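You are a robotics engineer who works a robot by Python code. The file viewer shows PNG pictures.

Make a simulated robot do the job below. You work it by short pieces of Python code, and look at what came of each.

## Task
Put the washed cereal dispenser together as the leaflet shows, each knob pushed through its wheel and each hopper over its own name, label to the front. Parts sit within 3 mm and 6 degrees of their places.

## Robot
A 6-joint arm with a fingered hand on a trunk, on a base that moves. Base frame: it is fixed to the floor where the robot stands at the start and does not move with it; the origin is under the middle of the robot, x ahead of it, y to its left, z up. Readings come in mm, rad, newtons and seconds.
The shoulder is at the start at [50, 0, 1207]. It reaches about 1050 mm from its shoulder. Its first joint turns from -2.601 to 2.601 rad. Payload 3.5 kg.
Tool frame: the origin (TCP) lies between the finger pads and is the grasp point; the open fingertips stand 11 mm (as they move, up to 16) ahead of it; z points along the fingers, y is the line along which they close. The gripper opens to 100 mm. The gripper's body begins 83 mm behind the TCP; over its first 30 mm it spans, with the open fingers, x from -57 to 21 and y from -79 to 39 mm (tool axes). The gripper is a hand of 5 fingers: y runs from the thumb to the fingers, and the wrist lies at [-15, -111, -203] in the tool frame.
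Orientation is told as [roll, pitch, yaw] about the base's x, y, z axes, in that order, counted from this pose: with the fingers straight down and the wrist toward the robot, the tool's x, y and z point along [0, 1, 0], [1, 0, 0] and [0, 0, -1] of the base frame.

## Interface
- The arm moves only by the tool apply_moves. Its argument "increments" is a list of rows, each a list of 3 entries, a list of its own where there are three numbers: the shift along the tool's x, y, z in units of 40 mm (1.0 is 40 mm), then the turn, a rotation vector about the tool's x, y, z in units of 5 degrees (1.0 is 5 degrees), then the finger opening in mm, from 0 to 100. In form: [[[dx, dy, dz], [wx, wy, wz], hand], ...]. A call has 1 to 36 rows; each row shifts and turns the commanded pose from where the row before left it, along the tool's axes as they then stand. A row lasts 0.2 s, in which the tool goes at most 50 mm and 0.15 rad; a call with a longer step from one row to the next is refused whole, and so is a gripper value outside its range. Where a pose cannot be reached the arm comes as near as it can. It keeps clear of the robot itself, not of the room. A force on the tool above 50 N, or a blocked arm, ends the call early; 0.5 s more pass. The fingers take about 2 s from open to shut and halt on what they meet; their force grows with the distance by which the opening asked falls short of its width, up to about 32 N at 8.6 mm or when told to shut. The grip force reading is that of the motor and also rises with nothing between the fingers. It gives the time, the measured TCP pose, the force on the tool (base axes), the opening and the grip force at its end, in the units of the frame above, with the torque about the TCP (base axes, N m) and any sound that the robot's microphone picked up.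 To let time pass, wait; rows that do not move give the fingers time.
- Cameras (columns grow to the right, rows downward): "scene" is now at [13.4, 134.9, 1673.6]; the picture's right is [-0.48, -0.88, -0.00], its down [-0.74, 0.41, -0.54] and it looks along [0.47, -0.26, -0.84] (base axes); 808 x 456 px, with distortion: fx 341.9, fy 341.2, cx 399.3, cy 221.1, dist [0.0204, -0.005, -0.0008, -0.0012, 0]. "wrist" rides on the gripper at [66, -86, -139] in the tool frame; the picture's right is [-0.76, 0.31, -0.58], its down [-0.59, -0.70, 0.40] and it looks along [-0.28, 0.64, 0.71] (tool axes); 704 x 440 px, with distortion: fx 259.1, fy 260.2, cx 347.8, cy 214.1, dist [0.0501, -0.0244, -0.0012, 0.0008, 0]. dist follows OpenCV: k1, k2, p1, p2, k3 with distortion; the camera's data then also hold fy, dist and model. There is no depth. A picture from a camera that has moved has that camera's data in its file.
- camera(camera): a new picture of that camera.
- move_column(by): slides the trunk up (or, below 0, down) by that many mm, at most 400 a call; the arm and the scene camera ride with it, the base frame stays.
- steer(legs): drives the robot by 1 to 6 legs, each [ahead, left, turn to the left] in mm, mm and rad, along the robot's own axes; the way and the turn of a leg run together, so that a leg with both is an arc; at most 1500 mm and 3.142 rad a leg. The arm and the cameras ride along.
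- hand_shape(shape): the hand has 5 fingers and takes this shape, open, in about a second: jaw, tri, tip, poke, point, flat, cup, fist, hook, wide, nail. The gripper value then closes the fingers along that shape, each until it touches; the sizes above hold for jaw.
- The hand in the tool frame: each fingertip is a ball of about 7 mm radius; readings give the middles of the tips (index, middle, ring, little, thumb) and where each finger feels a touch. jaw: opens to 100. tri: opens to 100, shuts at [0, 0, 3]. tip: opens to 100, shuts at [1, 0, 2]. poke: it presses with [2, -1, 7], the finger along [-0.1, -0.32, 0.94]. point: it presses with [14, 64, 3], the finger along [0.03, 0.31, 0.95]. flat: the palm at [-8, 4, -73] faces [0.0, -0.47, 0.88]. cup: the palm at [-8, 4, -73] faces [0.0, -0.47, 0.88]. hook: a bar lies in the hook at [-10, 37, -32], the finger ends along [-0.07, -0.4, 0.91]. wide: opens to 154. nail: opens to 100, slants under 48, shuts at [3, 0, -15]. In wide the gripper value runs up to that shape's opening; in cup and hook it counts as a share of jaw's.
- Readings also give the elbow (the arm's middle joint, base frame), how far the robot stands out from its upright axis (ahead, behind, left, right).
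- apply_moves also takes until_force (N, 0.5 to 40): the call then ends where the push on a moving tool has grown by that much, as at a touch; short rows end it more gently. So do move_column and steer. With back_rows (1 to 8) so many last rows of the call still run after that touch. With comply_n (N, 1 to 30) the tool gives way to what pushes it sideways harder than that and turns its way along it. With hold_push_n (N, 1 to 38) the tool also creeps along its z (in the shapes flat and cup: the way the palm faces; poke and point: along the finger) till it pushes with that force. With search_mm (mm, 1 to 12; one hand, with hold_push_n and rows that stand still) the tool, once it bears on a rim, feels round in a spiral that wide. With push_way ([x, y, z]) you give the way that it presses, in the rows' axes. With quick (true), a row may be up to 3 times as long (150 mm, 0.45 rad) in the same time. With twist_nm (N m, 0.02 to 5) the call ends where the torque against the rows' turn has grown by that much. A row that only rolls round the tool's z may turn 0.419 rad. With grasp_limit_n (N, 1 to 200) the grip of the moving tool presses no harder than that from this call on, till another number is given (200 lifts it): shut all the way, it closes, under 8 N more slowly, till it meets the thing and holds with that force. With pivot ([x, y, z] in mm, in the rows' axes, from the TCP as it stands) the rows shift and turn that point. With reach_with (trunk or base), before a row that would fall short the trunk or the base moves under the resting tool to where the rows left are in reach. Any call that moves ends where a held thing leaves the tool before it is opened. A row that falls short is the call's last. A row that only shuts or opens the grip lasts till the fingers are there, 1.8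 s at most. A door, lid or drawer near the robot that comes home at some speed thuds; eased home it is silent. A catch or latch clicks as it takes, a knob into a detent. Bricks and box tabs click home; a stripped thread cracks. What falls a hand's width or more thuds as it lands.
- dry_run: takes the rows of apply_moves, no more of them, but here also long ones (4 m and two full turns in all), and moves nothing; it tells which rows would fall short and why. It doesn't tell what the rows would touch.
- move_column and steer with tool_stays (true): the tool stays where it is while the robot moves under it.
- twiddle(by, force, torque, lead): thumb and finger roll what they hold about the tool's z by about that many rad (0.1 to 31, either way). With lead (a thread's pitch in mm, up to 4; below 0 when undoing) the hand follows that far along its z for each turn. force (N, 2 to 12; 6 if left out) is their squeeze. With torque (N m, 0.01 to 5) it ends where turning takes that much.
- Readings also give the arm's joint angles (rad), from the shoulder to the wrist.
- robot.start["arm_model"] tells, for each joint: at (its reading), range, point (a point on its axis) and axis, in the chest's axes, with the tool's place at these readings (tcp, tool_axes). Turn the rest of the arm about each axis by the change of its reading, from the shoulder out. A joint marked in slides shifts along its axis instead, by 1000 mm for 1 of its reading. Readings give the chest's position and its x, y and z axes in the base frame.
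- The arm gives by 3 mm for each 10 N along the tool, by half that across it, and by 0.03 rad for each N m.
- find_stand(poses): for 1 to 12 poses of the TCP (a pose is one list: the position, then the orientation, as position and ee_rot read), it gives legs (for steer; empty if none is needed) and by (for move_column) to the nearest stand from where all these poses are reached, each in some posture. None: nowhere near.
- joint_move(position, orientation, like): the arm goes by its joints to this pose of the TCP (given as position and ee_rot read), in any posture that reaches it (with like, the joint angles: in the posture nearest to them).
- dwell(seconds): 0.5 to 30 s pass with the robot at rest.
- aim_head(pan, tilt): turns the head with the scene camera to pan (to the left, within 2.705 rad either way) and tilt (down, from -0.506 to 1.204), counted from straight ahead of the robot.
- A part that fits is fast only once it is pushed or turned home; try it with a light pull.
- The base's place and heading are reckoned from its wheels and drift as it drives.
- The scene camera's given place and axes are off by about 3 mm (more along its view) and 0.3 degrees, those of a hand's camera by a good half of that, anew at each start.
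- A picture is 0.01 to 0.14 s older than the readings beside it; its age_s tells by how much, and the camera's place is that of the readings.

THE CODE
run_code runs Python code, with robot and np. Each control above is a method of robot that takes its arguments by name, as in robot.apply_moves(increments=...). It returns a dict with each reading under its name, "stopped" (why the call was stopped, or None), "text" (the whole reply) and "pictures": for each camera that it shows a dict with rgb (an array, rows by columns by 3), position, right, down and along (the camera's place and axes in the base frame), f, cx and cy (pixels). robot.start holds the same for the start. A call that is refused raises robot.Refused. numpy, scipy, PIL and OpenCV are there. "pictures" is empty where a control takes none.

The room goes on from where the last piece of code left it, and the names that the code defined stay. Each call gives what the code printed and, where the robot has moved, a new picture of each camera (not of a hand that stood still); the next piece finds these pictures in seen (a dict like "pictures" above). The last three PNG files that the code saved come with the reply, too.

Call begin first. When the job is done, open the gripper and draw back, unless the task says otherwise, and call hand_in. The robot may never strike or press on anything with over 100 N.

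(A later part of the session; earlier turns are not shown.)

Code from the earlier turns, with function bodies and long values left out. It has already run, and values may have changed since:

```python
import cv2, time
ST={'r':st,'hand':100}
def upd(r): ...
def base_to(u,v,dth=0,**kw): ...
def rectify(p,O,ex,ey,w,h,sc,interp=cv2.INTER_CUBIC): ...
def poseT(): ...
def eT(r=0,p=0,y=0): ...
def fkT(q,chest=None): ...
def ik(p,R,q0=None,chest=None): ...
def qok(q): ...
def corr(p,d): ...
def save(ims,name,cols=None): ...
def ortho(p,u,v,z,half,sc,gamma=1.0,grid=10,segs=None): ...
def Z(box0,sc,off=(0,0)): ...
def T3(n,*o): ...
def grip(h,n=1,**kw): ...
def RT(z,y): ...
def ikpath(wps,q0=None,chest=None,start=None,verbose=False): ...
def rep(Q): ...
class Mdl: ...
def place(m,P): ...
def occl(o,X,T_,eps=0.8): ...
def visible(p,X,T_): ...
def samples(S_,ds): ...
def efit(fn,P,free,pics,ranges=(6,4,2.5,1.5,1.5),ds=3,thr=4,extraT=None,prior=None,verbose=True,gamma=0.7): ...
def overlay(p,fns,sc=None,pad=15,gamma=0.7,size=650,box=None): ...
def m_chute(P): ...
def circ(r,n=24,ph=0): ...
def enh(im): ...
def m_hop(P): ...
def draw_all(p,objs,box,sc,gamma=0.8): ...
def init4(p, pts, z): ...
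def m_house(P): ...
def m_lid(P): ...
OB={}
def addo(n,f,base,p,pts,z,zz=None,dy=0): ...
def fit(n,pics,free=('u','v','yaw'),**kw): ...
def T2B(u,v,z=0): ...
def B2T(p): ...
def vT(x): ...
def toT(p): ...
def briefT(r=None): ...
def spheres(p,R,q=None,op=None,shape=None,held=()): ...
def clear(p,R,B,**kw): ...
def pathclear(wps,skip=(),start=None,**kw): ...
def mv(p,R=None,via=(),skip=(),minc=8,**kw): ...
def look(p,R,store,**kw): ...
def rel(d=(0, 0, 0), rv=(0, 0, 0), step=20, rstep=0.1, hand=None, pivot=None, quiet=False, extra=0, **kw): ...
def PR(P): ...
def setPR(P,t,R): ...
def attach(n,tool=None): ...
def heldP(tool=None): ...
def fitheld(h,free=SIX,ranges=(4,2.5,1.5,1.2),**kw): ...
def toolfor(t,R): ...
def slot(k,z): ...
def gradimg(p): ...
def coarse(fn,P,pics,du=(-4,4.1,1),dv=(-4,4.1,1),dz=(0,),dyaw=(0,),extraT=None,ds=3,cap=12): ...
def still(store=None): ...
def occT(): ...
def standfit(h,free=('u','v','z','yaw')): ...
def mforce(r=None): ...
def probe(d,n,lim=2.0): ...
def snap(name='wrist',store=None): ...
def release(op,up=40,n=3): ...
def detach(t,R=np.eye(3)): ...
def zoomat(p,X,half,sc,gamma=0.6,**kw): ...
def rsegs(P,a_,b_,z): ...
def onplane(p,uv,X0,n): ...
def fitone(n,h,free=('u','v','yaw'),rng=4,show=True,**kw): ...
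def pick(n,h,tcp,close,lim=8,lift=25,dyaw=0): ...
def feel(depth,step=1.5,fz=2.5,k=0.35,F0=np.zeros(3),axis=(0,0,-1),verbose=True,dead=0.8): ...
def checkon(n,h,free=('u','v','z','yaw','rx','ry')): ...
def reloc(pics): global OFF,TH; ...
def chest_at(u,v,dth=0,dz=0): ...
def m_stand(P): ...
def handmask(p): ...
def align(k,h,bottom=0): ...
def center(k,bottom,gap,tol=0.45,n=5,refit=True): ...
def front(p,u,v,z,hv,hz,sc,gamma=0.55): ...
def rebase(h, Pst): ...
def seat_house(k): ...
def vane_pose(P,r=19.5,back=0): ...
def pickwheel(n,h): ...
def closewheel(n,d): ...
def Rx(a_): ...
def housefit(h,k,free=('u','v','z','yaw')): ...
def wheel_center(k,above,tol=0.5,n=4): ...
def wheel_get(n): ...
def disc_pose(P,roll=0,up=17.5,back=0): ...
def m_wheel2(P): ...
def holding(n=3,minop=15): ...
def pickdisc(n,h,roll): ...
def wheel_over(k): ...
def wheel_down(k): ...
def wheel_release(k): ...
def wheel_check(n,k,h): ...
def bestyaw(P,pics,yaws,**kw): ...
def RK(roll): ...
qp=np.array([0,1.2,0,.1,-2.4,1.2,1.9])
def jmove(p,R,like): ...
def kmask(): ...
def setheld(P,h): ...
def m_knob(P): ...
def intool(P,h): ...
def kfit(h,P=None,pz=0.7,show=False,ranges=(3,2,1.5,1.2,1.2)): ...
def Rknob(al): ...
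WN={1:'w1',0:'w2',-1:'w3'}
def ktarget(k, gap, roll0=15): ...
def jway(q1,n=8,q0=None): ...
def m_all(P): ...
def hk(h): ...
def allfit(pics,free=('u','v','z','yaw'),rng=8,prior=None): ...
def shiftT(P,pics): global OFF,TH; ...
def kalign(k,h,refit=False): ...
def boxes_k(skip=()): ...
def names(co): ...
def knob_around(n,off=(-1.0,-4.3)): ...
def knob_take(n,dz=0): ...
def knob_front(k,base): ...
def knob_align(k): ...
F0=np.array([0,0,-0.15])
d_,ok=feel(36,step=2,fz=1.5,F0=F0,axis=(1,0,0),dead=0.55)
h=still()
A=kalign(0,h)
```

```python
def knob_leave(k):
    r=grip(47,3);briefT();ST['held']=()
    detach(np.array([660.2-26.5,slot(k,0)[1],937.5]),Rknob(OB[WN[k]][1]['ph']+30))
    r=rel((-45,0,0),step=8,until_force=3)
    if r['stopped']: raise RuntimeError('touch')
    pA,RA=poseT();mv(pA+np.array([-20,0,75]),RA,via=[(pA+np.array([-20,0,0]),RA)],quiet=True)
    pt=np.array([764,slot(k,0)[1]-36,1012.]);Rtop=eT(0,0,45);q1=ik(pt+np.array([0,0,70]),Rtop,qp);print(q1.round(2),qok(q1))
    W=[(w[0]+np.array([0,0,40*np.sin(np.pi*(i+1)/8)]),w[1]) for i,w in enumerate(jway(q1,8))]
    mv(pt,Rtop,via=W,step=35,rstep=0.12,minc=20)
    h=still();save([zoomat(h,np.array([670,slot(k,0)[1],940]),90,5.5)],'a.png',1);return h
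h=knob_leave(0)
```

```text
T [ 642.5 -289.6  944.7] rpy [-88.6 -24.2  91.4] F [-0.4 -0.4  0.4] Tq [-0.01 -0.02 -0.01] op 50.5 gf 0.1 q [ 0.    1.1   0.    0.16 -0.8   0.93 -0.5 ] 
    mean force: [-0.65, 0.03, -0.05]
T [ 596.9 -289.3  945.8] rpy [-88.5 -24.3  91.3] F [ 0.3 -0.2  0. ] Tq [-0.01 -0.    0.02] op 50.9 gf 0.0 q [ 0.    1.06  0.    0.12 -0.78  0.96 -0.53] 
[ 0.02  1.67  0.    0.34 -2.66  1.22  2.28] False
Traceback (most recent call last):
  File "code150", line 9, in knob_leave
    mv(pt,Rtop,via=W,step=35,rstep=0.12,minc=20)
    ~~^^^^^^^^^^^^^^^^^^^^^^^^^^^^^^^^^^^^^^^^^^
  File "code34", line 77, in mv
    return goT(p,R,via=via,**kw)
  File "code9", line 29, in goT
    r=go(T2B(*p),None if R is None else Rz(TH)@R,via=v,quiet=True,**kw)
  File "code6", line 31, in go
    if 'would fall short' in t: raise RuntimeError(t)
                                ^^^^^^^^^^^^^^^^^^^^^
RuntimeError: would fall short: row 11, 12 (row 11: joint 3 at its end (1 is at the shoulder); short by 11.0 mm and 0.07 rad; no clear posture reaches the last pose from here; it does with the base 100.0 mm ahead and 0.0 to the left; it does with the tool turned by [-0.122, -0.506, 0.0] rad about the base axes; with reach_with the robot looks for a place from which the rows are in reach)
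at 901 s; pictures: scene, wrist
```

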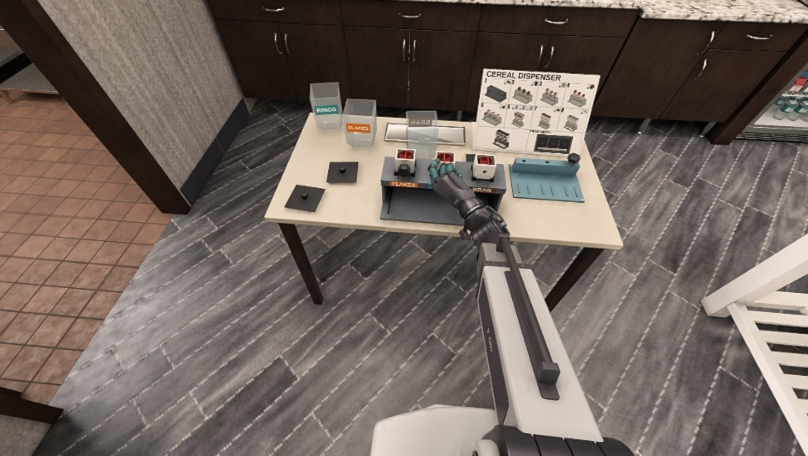

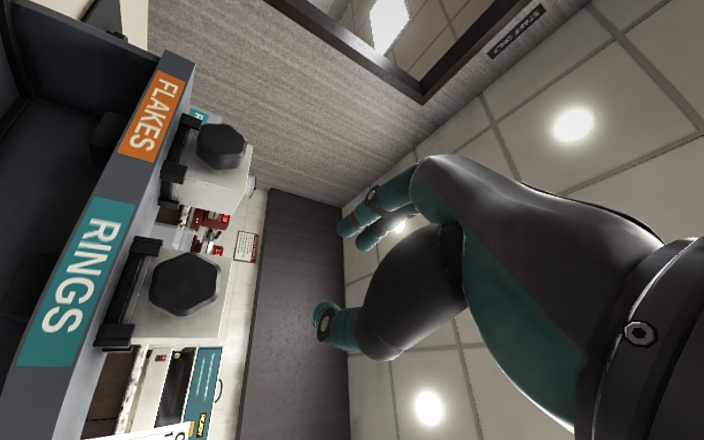

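```python
def swing_up(v):
    pt=np.array([600,v,1100.]);Rtop=eT(0,0,40);q1=ik(pt,Rtop,qp);print(q1.round(2),qok(q1))
    W=[(w[0]+np.array([0,0,30*np.sin(np.pi*(i+1)/8)]),w[1]) for i,w in enumerate(jway(q1,8))]
    mv(pt,Rtop,via=W[:-1],step=35,rstep=0.12,minc=20)
swing_up(-330)
grip(62,2);base_to(60,-560)
KP=[];h=look((766,-330,1020),eT(0,0,50),KP,step=35);briefT()
reloc(KP)
save([zoomat(h,np.array([670,-260,940]),130,4)],'a.png',1)
```

```text
[ 0.02  1.72  0.    0.17 -2.71  1.23  2.39] True
T [ 601.8 -331.5 1098.5] rpy [ 0.2 -0.2 39.6] F [-0.9  0.1 -0.4] Tq [-0.03  0.01  0.  ] op 50.9 gf 0.2 q [ 0.02  1.71  0.    0.18 -2.71  1.22  2.39] 
base [  58.06 -559.74    0.  ] 0.32615581559572304 None
T [ 767.9 -331.  1021. ] rpy [ 0.1 -0.1 49.8] F [-0.5  0.2  0.1] Tq [-0.02 -0.    0.01] op 63.2 gf 0.1 q [-0.21  1.6   0.    0.13 -2.71  1.1   2.39] 
    mean force: [0.04, -0.05, -0.5]
{'u': 686.8, 'v': -290.3, 'yaw': 0.4} n 290 med 0.45 in 0.6
reloc 0.6 3.2 0.39
at 911 s; pictures: scene, wrist, a.png
```

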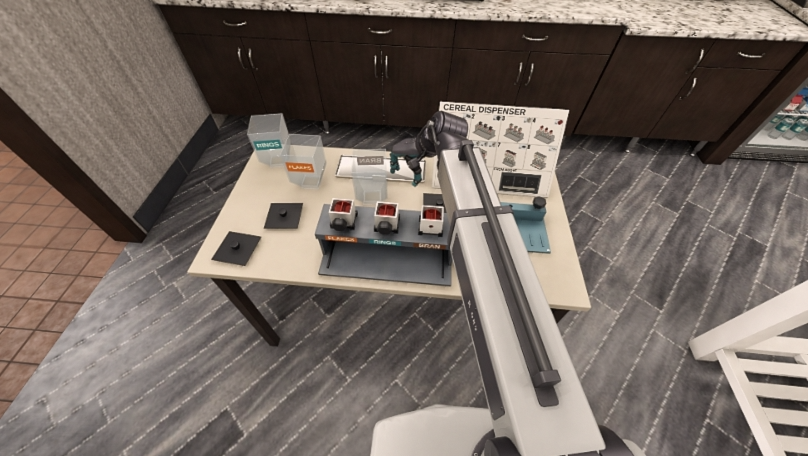

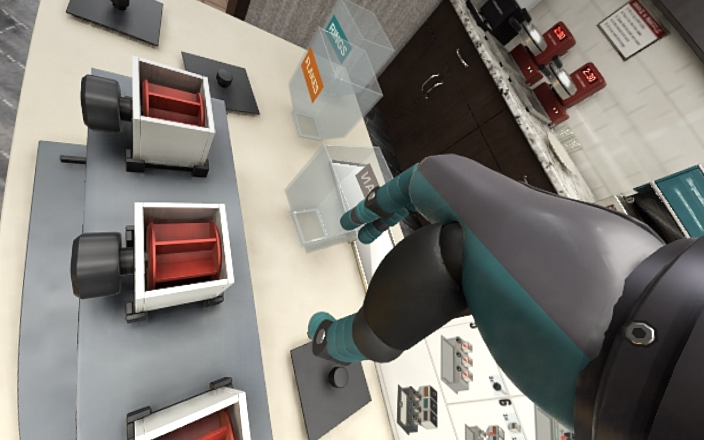

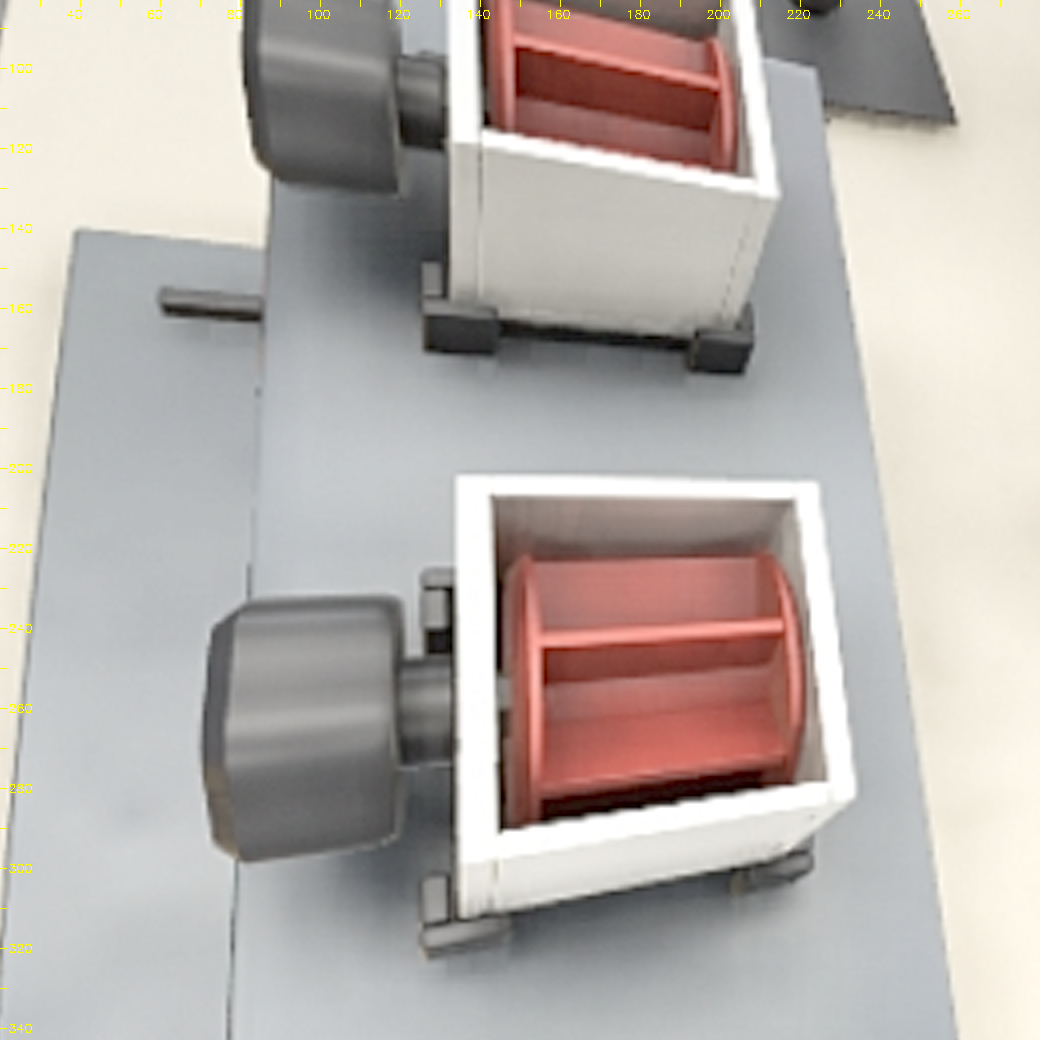

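```python
mv((850,-760,1000),eT(0,0,30),via=[((800,-550,1040),eT(0,0,40))],step=40,quiet=True)
h0=knob_around('k3',off=(-1.0,-4.3))
```

```text
k3 {'u': 865.3, 'v': -768.7, 'yaw': -0.2} n 76 med 0.34 in 0.71
k3 {'u': 865.2, 'v': -769.6} n 54 med 0.17 in 0.89
in tool [-2.1 -4.8 -7.7] [ 868.4 -765.3  845.8]
k3 {'u': 865.3, 'v': -769.9} n 57 med 0.24 in 0.84
in tool [-1.7 -3.6 -7.7] [ 867.6 -766.6  845.4]
k3 {'u': 865.9, 'v': -769.0} n 52 med 0.31 in 0.81
in tool [-1.1 -5.1 -7.8] [ 869.8 -765.5  846.5]
at 921 s; pictures: scene, wrist, a.png
```

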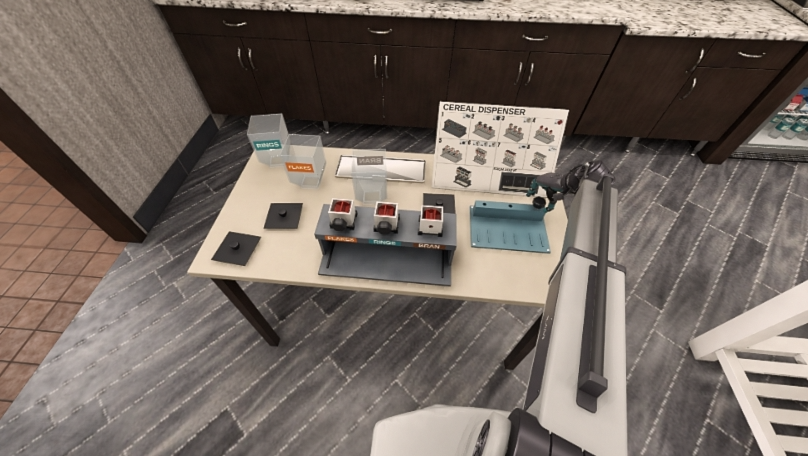

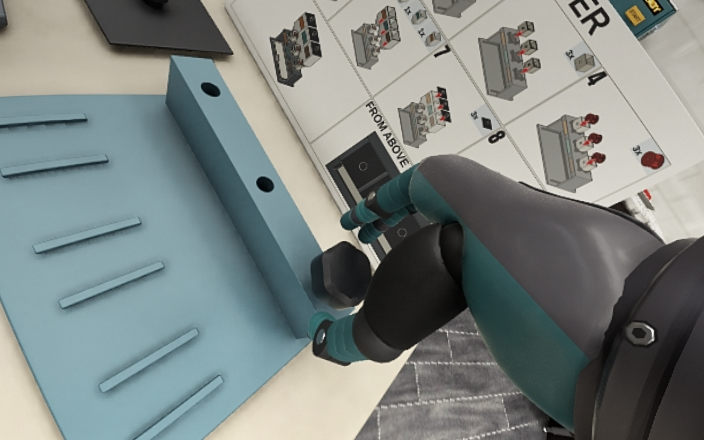

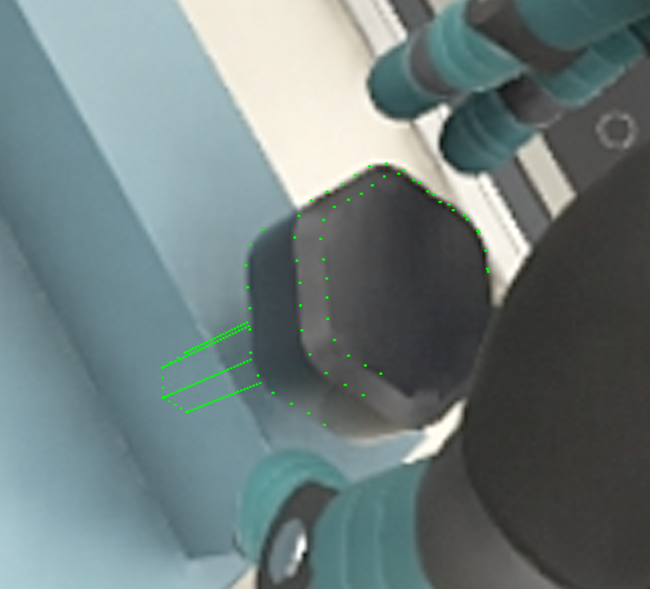

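```python
h=knob_take('k3',0)
```

```text
k3 {'u': 865.7, 'v': -769.0} n 55 med 0.27 in 0.78
in tool [-1.  -5.3 -8. ]
T [ 869.  -766.6  845.8] rpy [ 0.3 -0.5 29.7] F [-0.5  0.4 -0.2] Tq [-0.03  0.03  0.01] op 32.3 gf 13.6 q [ 0.39  1.36  0.    0.26 -2.54  1.01  2.  ] 
    mean force: [0.0, 0.13, 0.04]
    touch: [[7.5, 11.8, 4.3], [-8.2, 13.5, 3.1], -, -, [-1.2, -24.6, 2.7]]
T [ 870.2 -765.9  940. ] rpy [ 0.3 -0.5 29.7] F [-0.6  0.4  0.4] Tq [ 0.01 -0.01  0.02] op 32.9 gf 14.3 q [ 0.39  1.48  0.    0.25 -2.58  1.11  2.08] 
    touch: [[7.2, 10.5, 4.0], [-7.9, 12.7, 3.7], -, -, [-0.6, -25.9, 3.1]]
T [ 825.8 -477.4  932.9] rpy [-0.2  0.2 29.8] F [ 0.3 -0.3 -0.2] Tq [-0.01  0.03 -0.01] op 32.9 gf 13.9 q [-0.03  1.46  0.    0.16 -2.77  0.91  2.5 ] 
    touch: [[6.9, 10.5, 3.8], [-7.8, 13.4, 3.1], -, -, [-0.9, -26.0, 3.1]]
{'x': -2.1, 'y': -3.2, 'zz': -2.1, 'a': -3.0, 'b': 2.3, 'c': -5.3} n 166 med 0.14 in 0.87
head [ -3.1  -8.5 -10.1] tip [ 0.2 -4.9 74.8] tilt x,y [2.3 2.4]
at 932 s; pictures: scene, wrist, a.png
```

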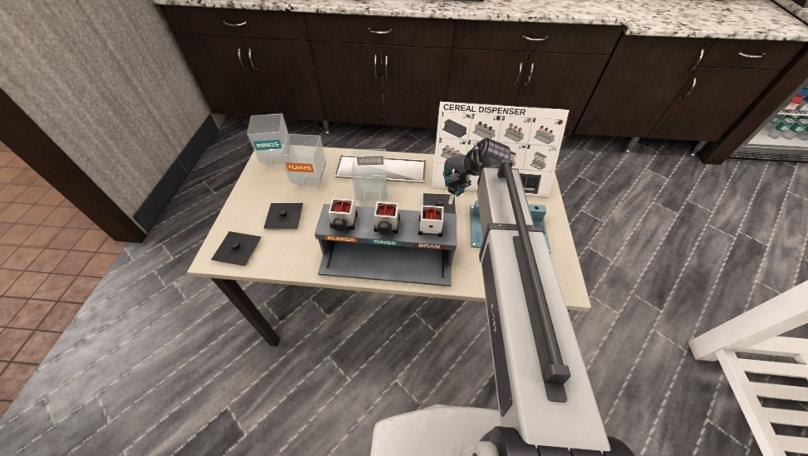

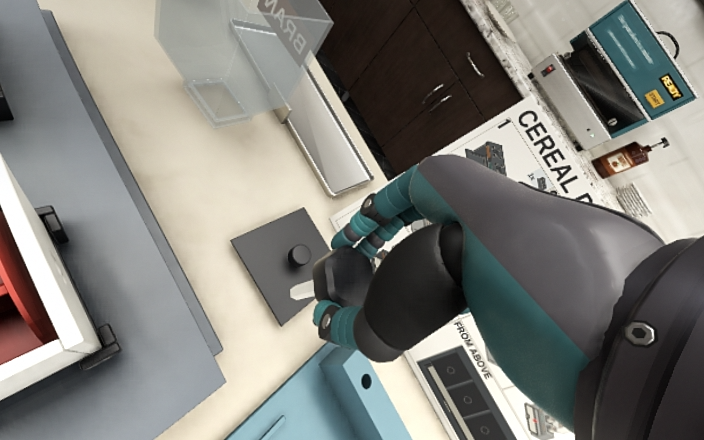

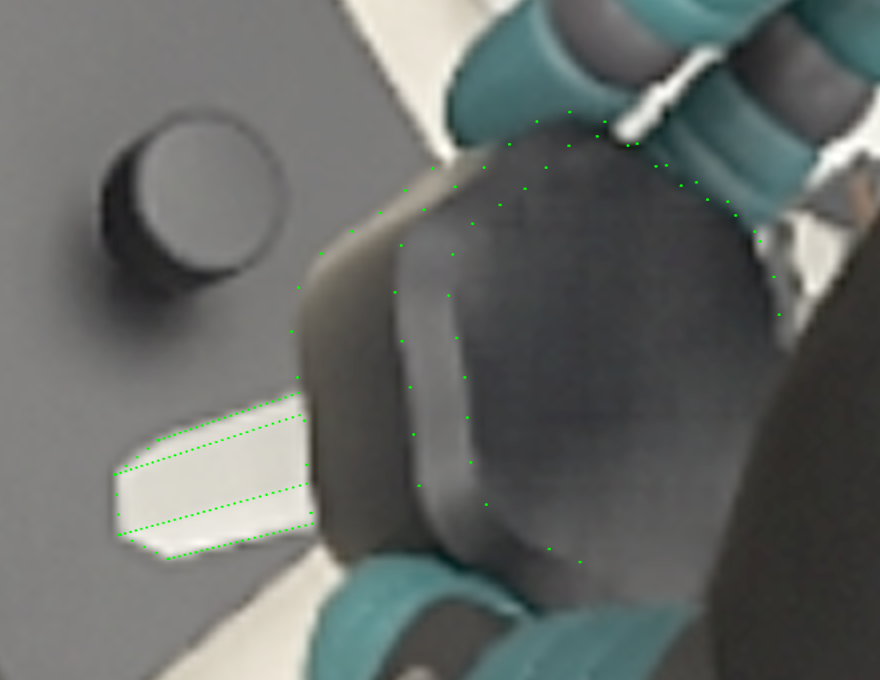

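```python
mv((775,-480,1110),eT(0,0,35),via=[((824,-478,1060),eT(0,0,30))],step=25,quiet=True);holding()
knob_front(-1,(-180,-470))
```

```text
base [-178.31 -470.56    0.  ] 0.16817321027034035 None
roll -4.293079702502338 [ 0.1   1.13  0.    0.03 -1.12  0.8  -0.71] True
(39.2, 'k2', [-0.0, -1.0, 70.0], [544.0, -345.0, 1021.0]) every row is in reach
T [ 534.4 -408.7  956.8] rpy [-92.6   4.   87.6] F [ 1.   0.  -0.5] Tq [-0.04  0.04  0.01] op 32.3 gf 13.7 q [ 0.09  1.09  0.    0.04 -1.07  0.82 -0.76] 
    touch: [[6.4, 10.5, 4.7], [-8.8, 12.3, 2.0], -, -, [-1.6, -25.8, 2.1]]
{'u': 687.6, 'v': -294.1, 'z': 900.5, 'yaw': -0.1} n 729 med 0.3 in 0.82
{'x': -0.4, 'y': 0.5, 'zz': -0.0, 'a': 0.6, 'b': -1.1, 'c': 1.1} n 181 med 0.19 in 0.84
head [ -3.5  -8.  -10.1] tip [-1.9 -5.2 74.8] tilt x,y [1.1 1.9]
at 946 s; pictures: scene, wrist, a.png
```

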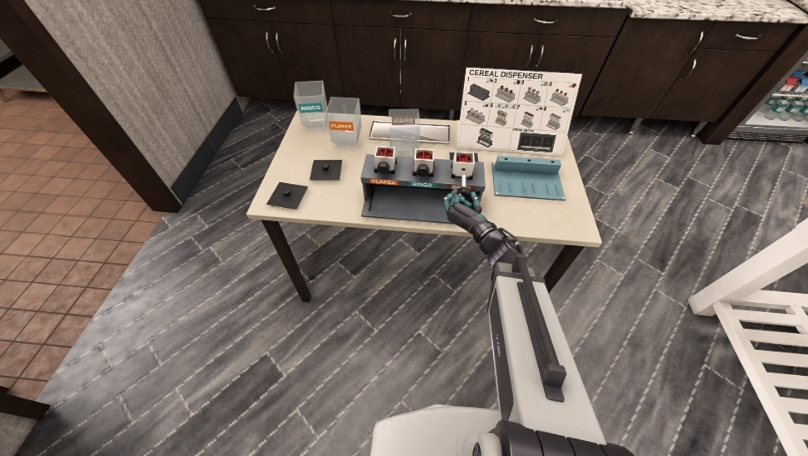

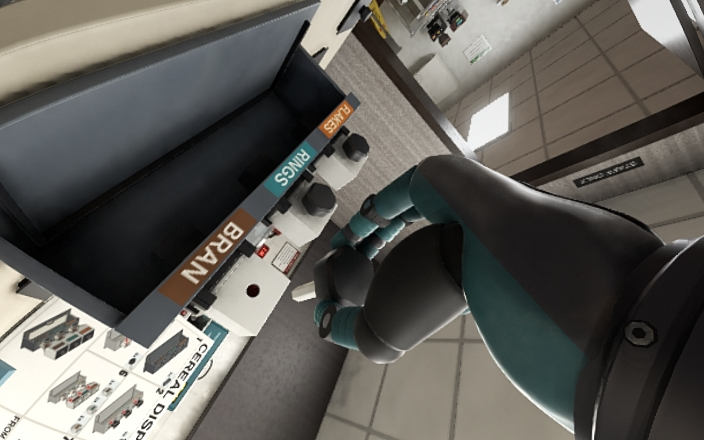

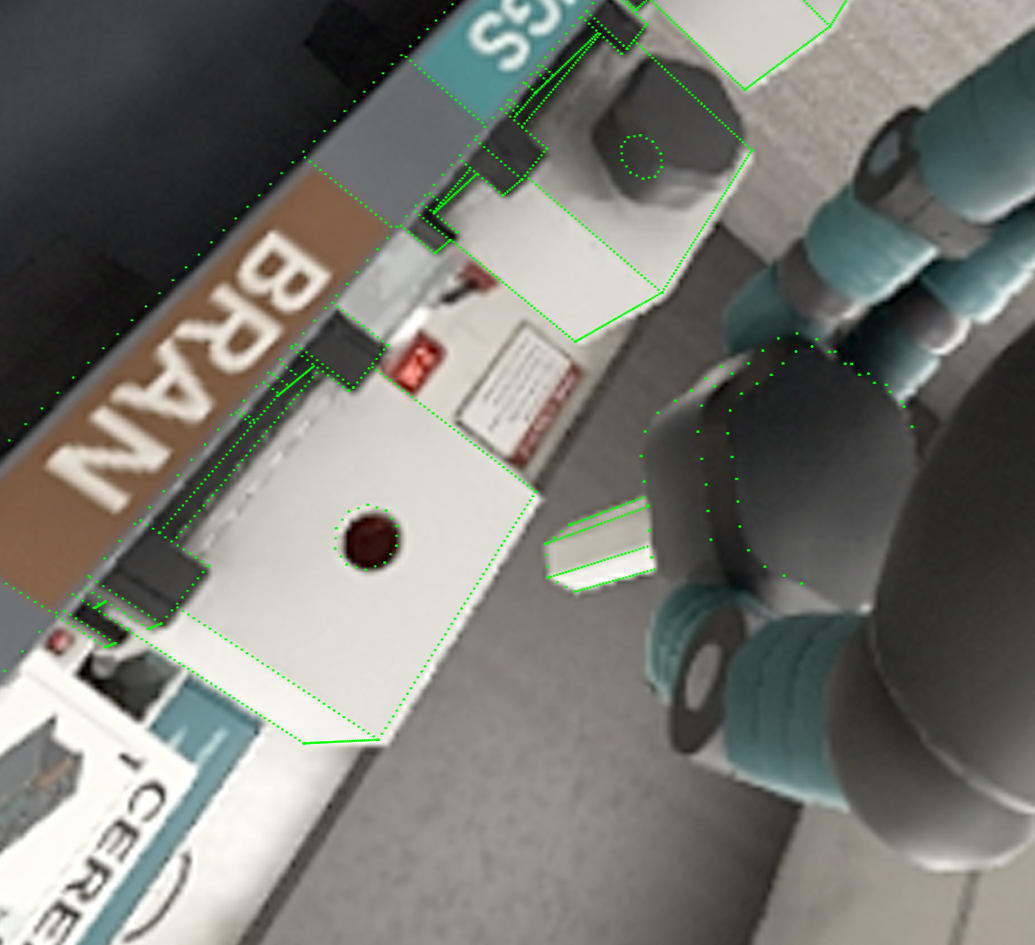

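```python
A=knob_align(-1)
```

```text
{'u': 685.1, 'v': -293.0, 'z': 901.3, 'yaw': -0.0} n 640 med 0.27 in 0.8
{'v': -417.8, 'z': 967.1} n 155 med 0.07 in 0.93
gap 5.5  tip dv,dz [-0.7  1.8]  axis at face dv,dz [-0.7  1.7]  axis slope v,z deg [0.2 0.3] hex 19.9 want 20.2
{'u': 684.2, 'v': -292.6, 'z': 900.1, 'yaw': -0.0} n 644 med 0.32 in 0.69
{'v': -417.3, 'z': 966.2} n 174 med 0.13 in 0.93
gap 4.9  tip dv,dz [ 0.7 -0.3]  axis at face dv,dz [ 0.7 -0.4]  axis slope v,z deg [0.2 0.3] hex 19.9 want 20.2
F [-0.16  0.27  0.13]
at 949 s; pictures: scene, wrist, a.png
```

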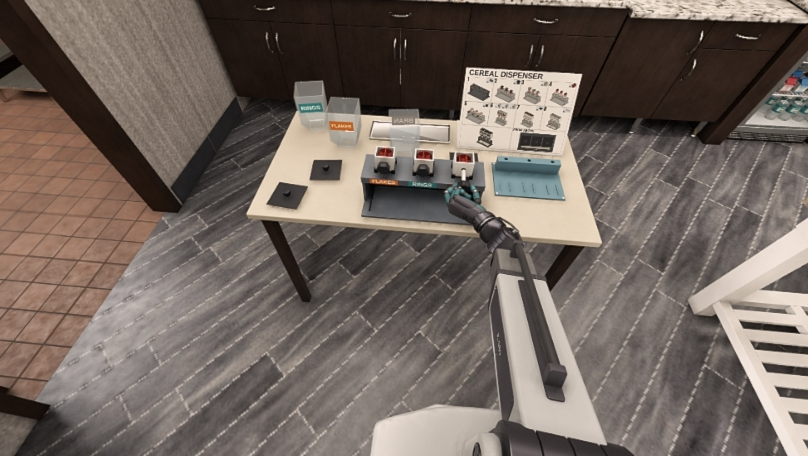

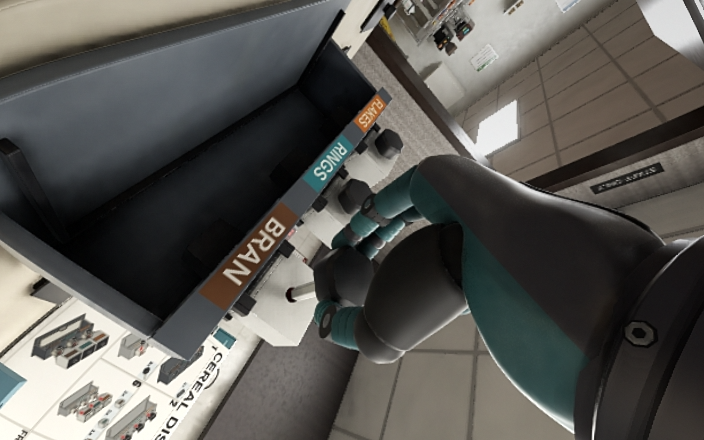

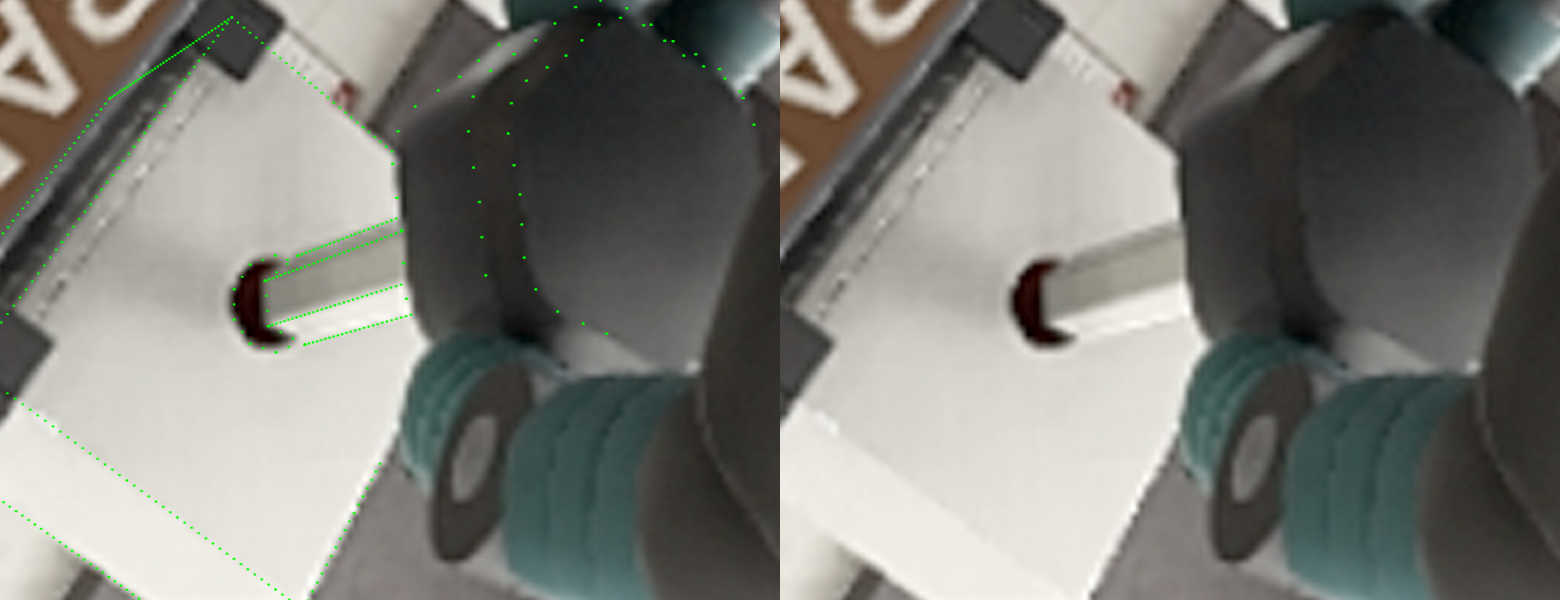

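```python
F0=np.array([0,0,-0.1])
rel((2,0.5,-0.5),quiet=True)
d_,ok=feel(18,step=1.5,fz=1.5,F0=F0,axis=(1,0,0),dead=0.55);print(d_,ok)
h=still();A=kalign(-1,h);A1=A
if ok:
    d_,ok=feel(36,step=2,fz=1.5,F0=F0,axis=(1,0,0),dead=0.55);print(d_,ok)
if ok: print(feel(12,step=1,fz=1.5,F0=F0,axis=(1,0,0),dead=0.6))
briefT();h=still();A=kalign(-1,h)
save([A1['im'],A['im']],'a.png',2)
```

```text
1.5 [ 582.6 -410.9  935.8] F [ 0.2  0.3 -0.2] Tq [ 0.02 -0.03 -0.01] op 33.0 
3.0 [ 583.8 -410.4  935.6] F [-0.   0.1 -0.4] Tq [ 0.01 -0.04 -0.01] op 33.0 
4.5 [ 586.5 -411.3  936.1] F [-0.3  0.1 -0. ] Tq [ 0.01 -0.01  0.04] op 33.0 
6.0 [ 586.9 -411.2  935.6] F [ 0.1  0.2 -0.3] Tq [-0.    0.01  0.01] op 33.0 
7.5 [ 590.6 -411.4  934.9] F [-0.2  0.2 -0.4] Tq [ 0.01  0.01 -0.01] op 33.0 
9.0 [ 589.8 -410.2  935.8] F [0.1 0.2 0.2] Tq [ 0.   -0.01  0.02] op 33.0 
10.5 [ 592.7 -412.3  935.1] F [0.1 0.1 0. ] Tq [ 0.04 -0.02  0.04] op 33.0 
12.0 [ 594.  -411.6  935.2] F [ 0.   0.  -0.3] Tq [0. 0. 0.] op 33.0 
13.5 [ 595.8 -412.   936. ] F [ 0.1  0.  -0.2] Tq [ 0.   -0.01 -0.02] op 33.0 
15.0 [ 596.7 -411.8  935.5] F [-0.1 -0.2 -0.3] Tq [-0.02 -0.02 -0.01] op 33.0 
16.5 [ 597.4 -411.7  936. ] F [-0.1 -0.  -0.1] Tq [0.   0.   0.01] op 33.0 
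18.0 [ 599.5 -411.9  937.1] F [ 0.4  0.1 -0.2] Tq [-0.    0.01  0.  ] op 33.0 
18.0 True
{'u': 686.5, 'v': -294.2, 'z': 901.4, 'yaw': -0.0} n 571 med 0.31 in 0.74
{'v': -419.0, 'z': 967.6} n 152 med 0.11 in 0.91
gap -15.2  tip dv,dz [1.  0.4]  axis at face dv,dz [1.1 0.4]  axis slope v,z deg [0.2 0.3] hex 20.0 want 20.2
2 [ 601.5 -412.2  935.3] F [ 0.   0.  -0.5] Tq [-0.04 -0.01  0.01] op 33.0 
4 [ 604.8 -411.9  935. ] F [ 0.1  0.1 -0.4] Tq [-0.    0.02  0.01] op 33.0 
6 [ 606.1 -412.   935. ] F [ 0.4  0.5 -0.5] Tq [0.02 0.   0.  ] op 33.0 
8 [ 608.2 -412.2  934.8] F [ 0.2  0.1 -0.2] Tq [0.01 0.02 0.02] op 33.0 
10 [ 609.6 -411.6  936. ] F [-0.  -0.2 -0.2] Tq [-0.01 -0.02 -0.01] op 33.0 
12 [ 612.4 -411.6  935.7] F [ 0.  -0.2 -0.7] Tq [ 0.02  0.   -0.01] op 33.0 
14 [ 613.6 -411.6  934.8] F [ 0.  -0.2 -0.4] Tq [-0.03  0.01  0.  ] op 33.0 
16 [ 615.6 -410.3  934. ] F [ 0.1 -0.1  0. ] Tq [-0.02  0.02  0.01] op 33.0 
18 [ 617.4 -410.6  935.1] F [ 0.3 -0.1 -0.3] Tq [0.   0.03 0.01] op 33.0 
20 [ 619.8 -411.5  935.4] F [-0.  -0.2 -0.3] Tq [ 0.04 -0.    0.02] op 33.0 
22 [ 621.1 -411.6  935.4] F [ 0.3  0.  -0.4] Tq [ 0.01  0.01 -0.03] op 33.0 
24 [ 623.8 -411.2  936.3] F [ 0.1 -0.1 -0.2] Tq [ 0.   -0.01 -0.01] op 33.0 
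26 [ 626.6 -412.3  936.6] F [ 0.1  0.  -0.4] Tq [-0.02 -0.01 -0.01] op 33.0 
28 [ 627.8 -410.6  936.2] F [-0.3  0.3 -0.1] Tq [0.01 0.01 0.03] op 33.0 
30 [ 629.7 -411.   935.1] F [-0.2  0.1 -0.7] Tq [-0.    0.06 -0.03] op 33.0 
32 [ 632.4 -411.1  935.2] F [ 0.1 -0.3  0.2] Tq [-0.04 -0.01  0.04] op 33.0 
34 [ 635.  -411.2  935.7] F [-0.3 -0.1 -0.5] Tq [-0.   -0.04  0.  ] op 33.0 
36 [ 635.4 -411.2  936.3] F [-0.4 -0.3 -0.4] Tq [-0.03  0.   -0.01] op 33.0 
36 True
1 [ 637.9 -411.4  935.4] F [ 0.1 -0.1 -0.2] Tq [-0.02  0.04  0.03] op 33.0 
2 [ 638.1 -410.9  935.7] F [-0.1 -0.  -0.5] Tq [0.03 0.03 0.  ] op 33.0 
3 [ 638.1 -410.9  935.7] F [-0.1  0.1 -0.2] Tq [0.01 0.02 0.01] op 33.0 
4 [ 639.9 -411.7  935.1] F [ 0.1 -0.3 -0.1] Tq [-0.01  0.02  0.02] op 33.0 
5 [ 640.5 -412.   935.1] F [-0.2  0.2 -0.4] Tq [ 0.01 -0.01  0.02] op 33.0 
6 [ 641.9 -411.1  935.2] F [ 0.1  0.4 -0.1] Tq [0.01 0.   0.02] op 33.0 
7 [ 642.4 -411.4  935.3] F [-0.7 -0.2 -0.2] Tq [ 0.   -0.02 -0.02] op 33.0 
8 [ 642.7 -411.1  935.7] F [-2.5  0.3  0.5] Tq [-0.01 -0.01 -0.02] op 31.5 
(8, False)
T [ 642.7 -411.1  935.7] rpy [-91.4   5.6  88.1] F [-2.5  1.2 -0.2] Tq [-0.01 -0.01 -0.02] op 31.5 gf 19.8 q [ 0.08  1.16  0.    0.14 -1.16  0.77 -0.66] 
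    mean force: [-2.39, 0.82, 0.37]
    touch: [[7.3, 10.6, 4.0], [-8.0, 12.5, 2.5], -, -, [-0.8, -25.8, 1.5]]
{'u': 685.4, 'v': -293.8, 'z': 900.2, 'yaw': -0.1} n 490 med 0.44 in 0.64
{'v': -418.9, 'z': 965.0} n 85 med 0.13 in 0.86
gap -58.2  tip dv,dz [-0.1 -1.6]  axis at face dv,dz [ 0.1 -1.4]  axis slope v,z deg [0.2 0.3] hex 20.0 want 20.2
at 992 s; pictures: scene, wrist, a.png
```

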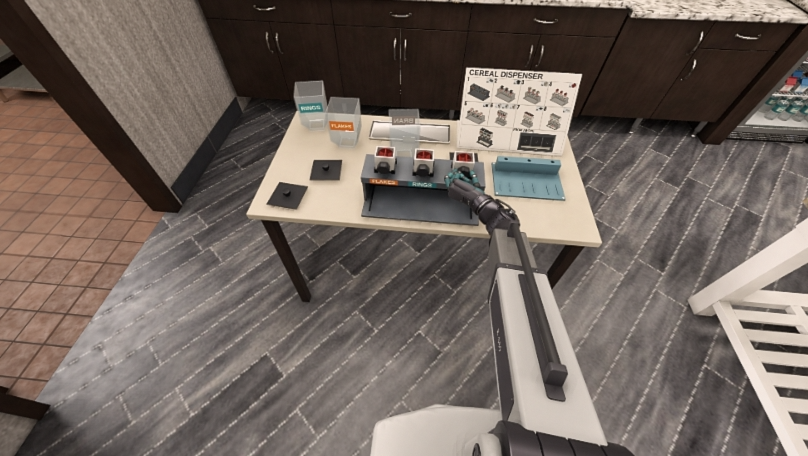

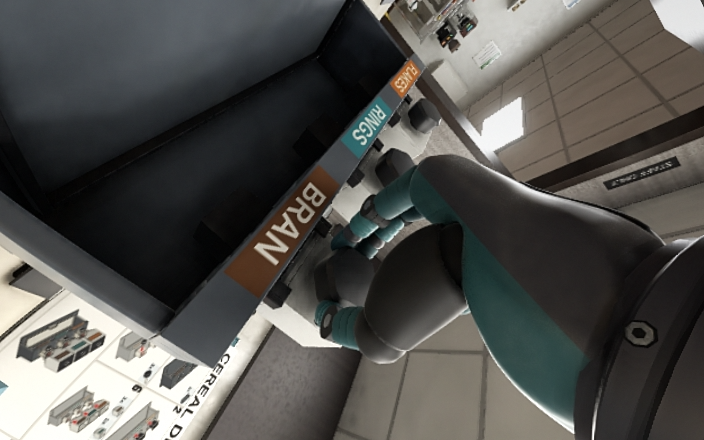

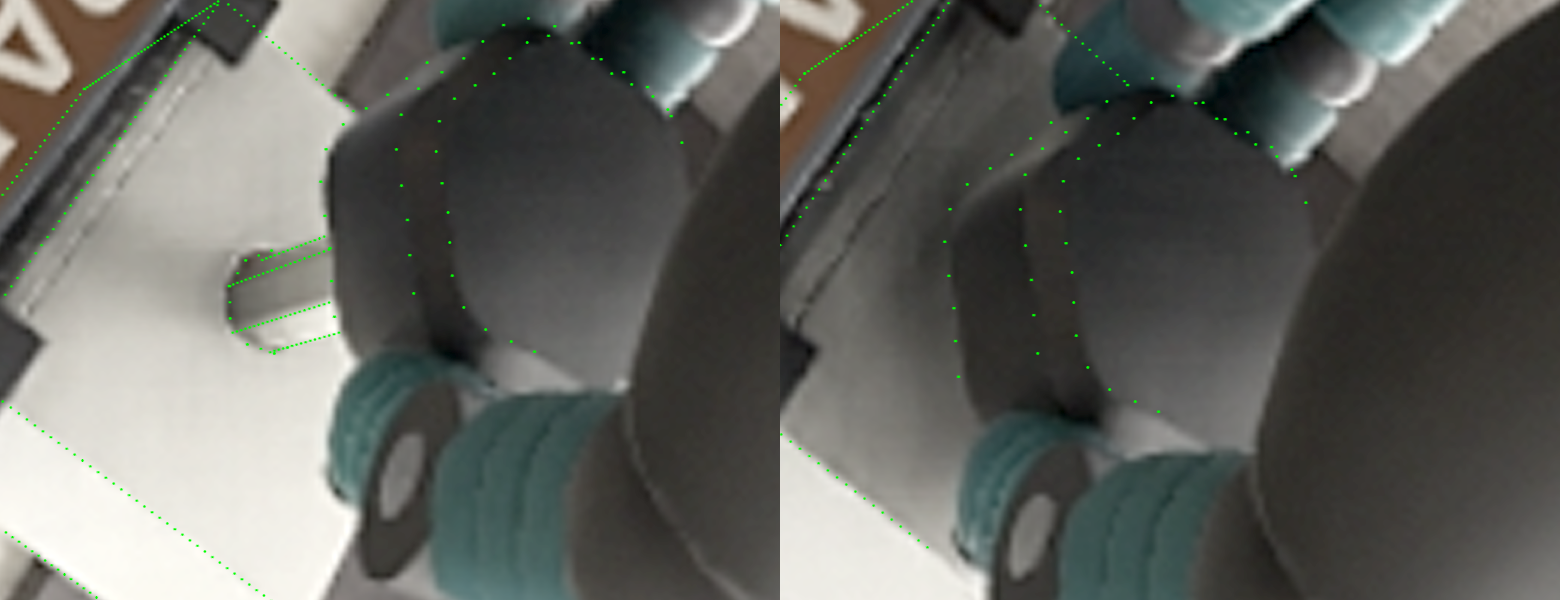

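```python
k=-1;rel((-0.5,0,0),quiet=True)
r=grip(49,3);briefT();ST['held']=()
detach(np.array([660.2-26.5,slot(k,0)[1],937.5]),Rknob(OB[WN[k]][1]['ph']+30))
r=rel((-45,0,0),step=8,until_force=3)
assert not r['stopped']
pA,RA=poseT();mv(pA+np.array([-20,0,75]),RA,via=[(pA+np.array([-20,0,0]),RA)],quiet=True)
swing_up(-420)
base_to(0,-450)
KP=[];h=look((766,-445,1020),eT(0,0,50),KP,step=35);briefT();h2=look((762,-330,1090),eT(0,0,55),KP,step=35)
Pa=allfit(KP);shiftT(Pa,KP)
save([zoomat(h,np.array([670,-385,940]),130,3.5),zoomat(h2,np.array([670,-293,940]),150,3)],'a.png',2)
```

```text
T [ 642.4 -411.   935.9] rpy [-91.4   5.6  88.1] F [0.1 0.2 0. ] Tq [ 0.01 -0.02  0.  ] op 49.6 gf 0.1 q [ 0.08  1.16  0.    0.14 -1.16  0.77 -0.66] 
    mean force: [-0.39, 0.01, -0.27]
T [ 598.2 -410.9  936. ] rpy [-91.4   5.6  88.1] F [-0.1  0.2 -0.5] Tq [-0.01 -0.   -0.04] op 49.6 gf 0.1 q [ 0.09  1.12  0.    0.1  -1.14  0.79 -0.7 ] 
[ 0.06  1.72  0.    0.18 -2.69  1.25  2.35] True
T [ 601.4 -419.8 1100.8] rpy [ 0.5 -0.3 39.9] F [-0.6 -0.  -0.3] Tq [-0.01  0.02  0.02] op 49.6 gf 0.0 q [ 0.05  1.72  0.    0.18 -2.68  1.25  2.35] 
base [  -5.57 -451.66    0.  ] -0.01655248577040746 None
T [ 765.6 -443.8 1019.1] rpy [-0.2  0.  49.8] F [ 0.3 -1.   1.1] Tq [ 0.02  0.01 -0.04] op 49.6 gf 0.1 q [ 0.13  1.59  0.    0.19 -2.58  1.26  2.05] 
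    mean force: [0.08, 0.06, -0.04]
{'u': 685.4, 'v': -294.3, 'z': 899.2, 'yaw': 0.1} n 1866 med 0.44 in 0.62
at 1007 s; pictures: scene, wrist, a.png
```

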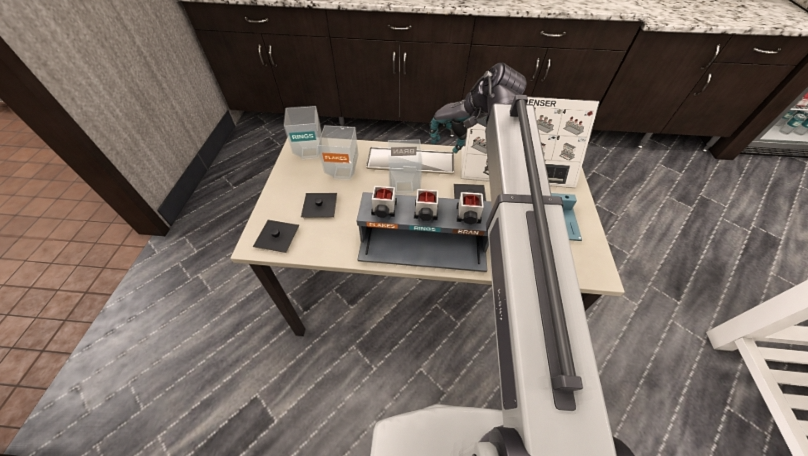

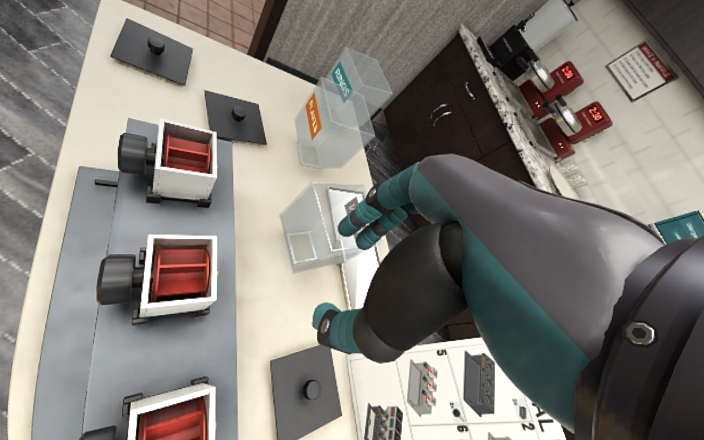

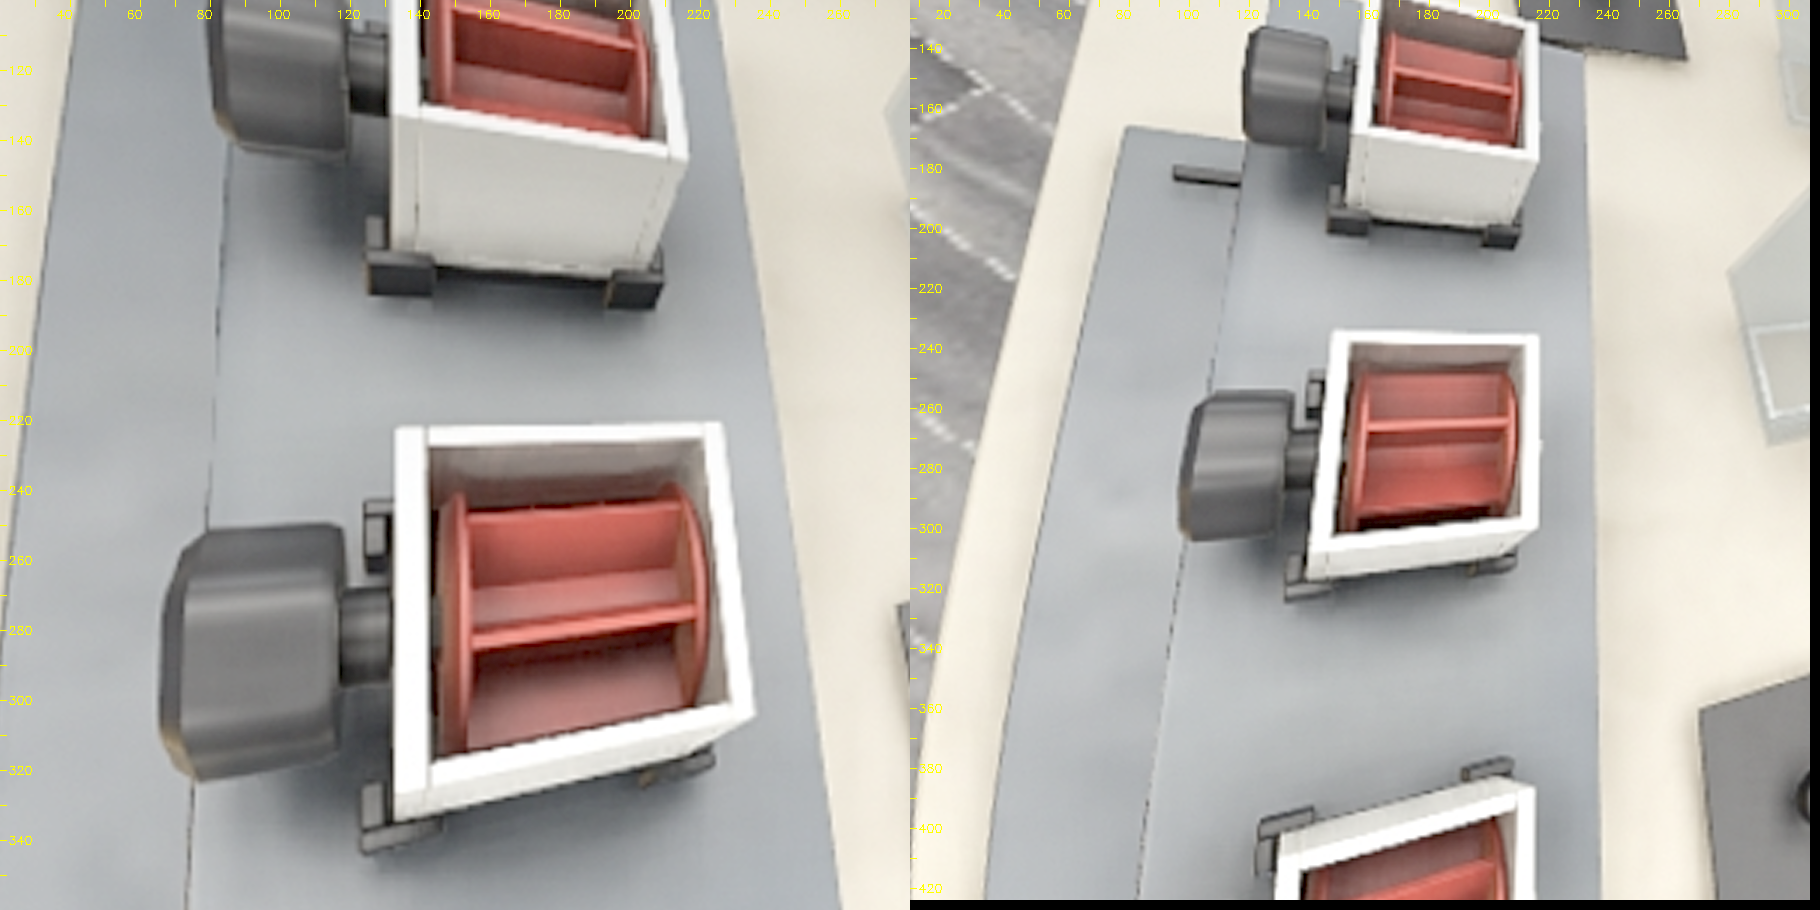

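```python
upd(robot.aim_head(pan=0.2,tilt=0.15))
q0=np.array(ST['r']['joint angles']);q1=np.array([-0.09,2.15,0,0.07,-0.87,1.4,2.35]);qm=q0.copy();qm[1]=1.85
W=[fkT(qm)]+jway(q1,6,qm)
mv(*W[-1],via=W[:-1],step=45,rstep=0.14,minc=20)
upd(robot.hand_shape(shape='wide'));print(ST['r']['fingertips'],ST['r']['opening'])
WS=[]
for op in (150,130,110):
    r=grip(op,3);print(op,r['opening'],r['fingertips']);h=still();s=snap('scene');WS.append((h,s))
tp,tR=h['tool'];print(tR.T@(tp-s['position']))
ims=[]
for h,s in WS[1:]:
    tp,tR=h['tool'];im=rectify(s,tp+tR@np.array([0,100,30]),-tR[:,2],-tR[:,1],170,200,4.5)
    for yy in range(-100,101,10):
        Y=int((100-yy)*4.5);cv2.line(im,(0,Y),(10,Y),(255,0,255),1);cv2.putText(im,str(yy),(12,Y+4),0,0.4,(255,0,255),1)
    for zz in range(-130,31,10):
        X=int((30-zz)*4.5);cv2.line(im,(X,0),(X,10),(255,0,255),1);cv2.putText(im,str(zz),(X-12,24),0,0.4,(255,0,255),1)
    for yy in (-55,55): cv2.line(im,(0,int((100-yy)*4.5)),(765,int((100-yy)*4.5)),(0,255,0),1)
    ims.append(im)
save(ims,'a.png',2)
```

```text
T [ 421.  -231.2 1628.3] rpy [105.1 -82.   10.8] F [ 0.6  0.7 -0.3] Tq [ 0.05  0.01 -0.01] op 49.6 gf 0.2 q [-0.09  2.14  0.    0.07 -0.87  1.4   2.35] 
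[[5.7, 80.7, -19.0], [-11.2, 81.5, -15.2], [-28.8, 78.9, -16.6], [-47.6, 67.8, -32.4], [-1.0, -84.0, -12.7]] 152.7
150 149.6 [[6.0, 80.4, -17.6], [-11.0, 82.4, -14.2], [-28.1, 81.6, -17.9], [-46.3, 74.4, -41.6], [-1.0, -84.0, -12.7]]
130 130.2 [[6.3, 70.8, -9.8], [-11.6, 71.9, -5.9], [-26.4, 73.1, -8.1], [-44.1, 67.2, -31.1], [-0.7, -72.0, -4.9]]
110 107.9 [[6.0, 60.5, -3.5], [-10.5, 61.3, 1.2], [-26.4, 63.2, -2.7], [-42.9, 58.8, -24.2], [0.0, -63.5, -0.1]]
[-369.    -64.35 -143.74]
at 1021 s; pictures: scene, wrist, a.png
```

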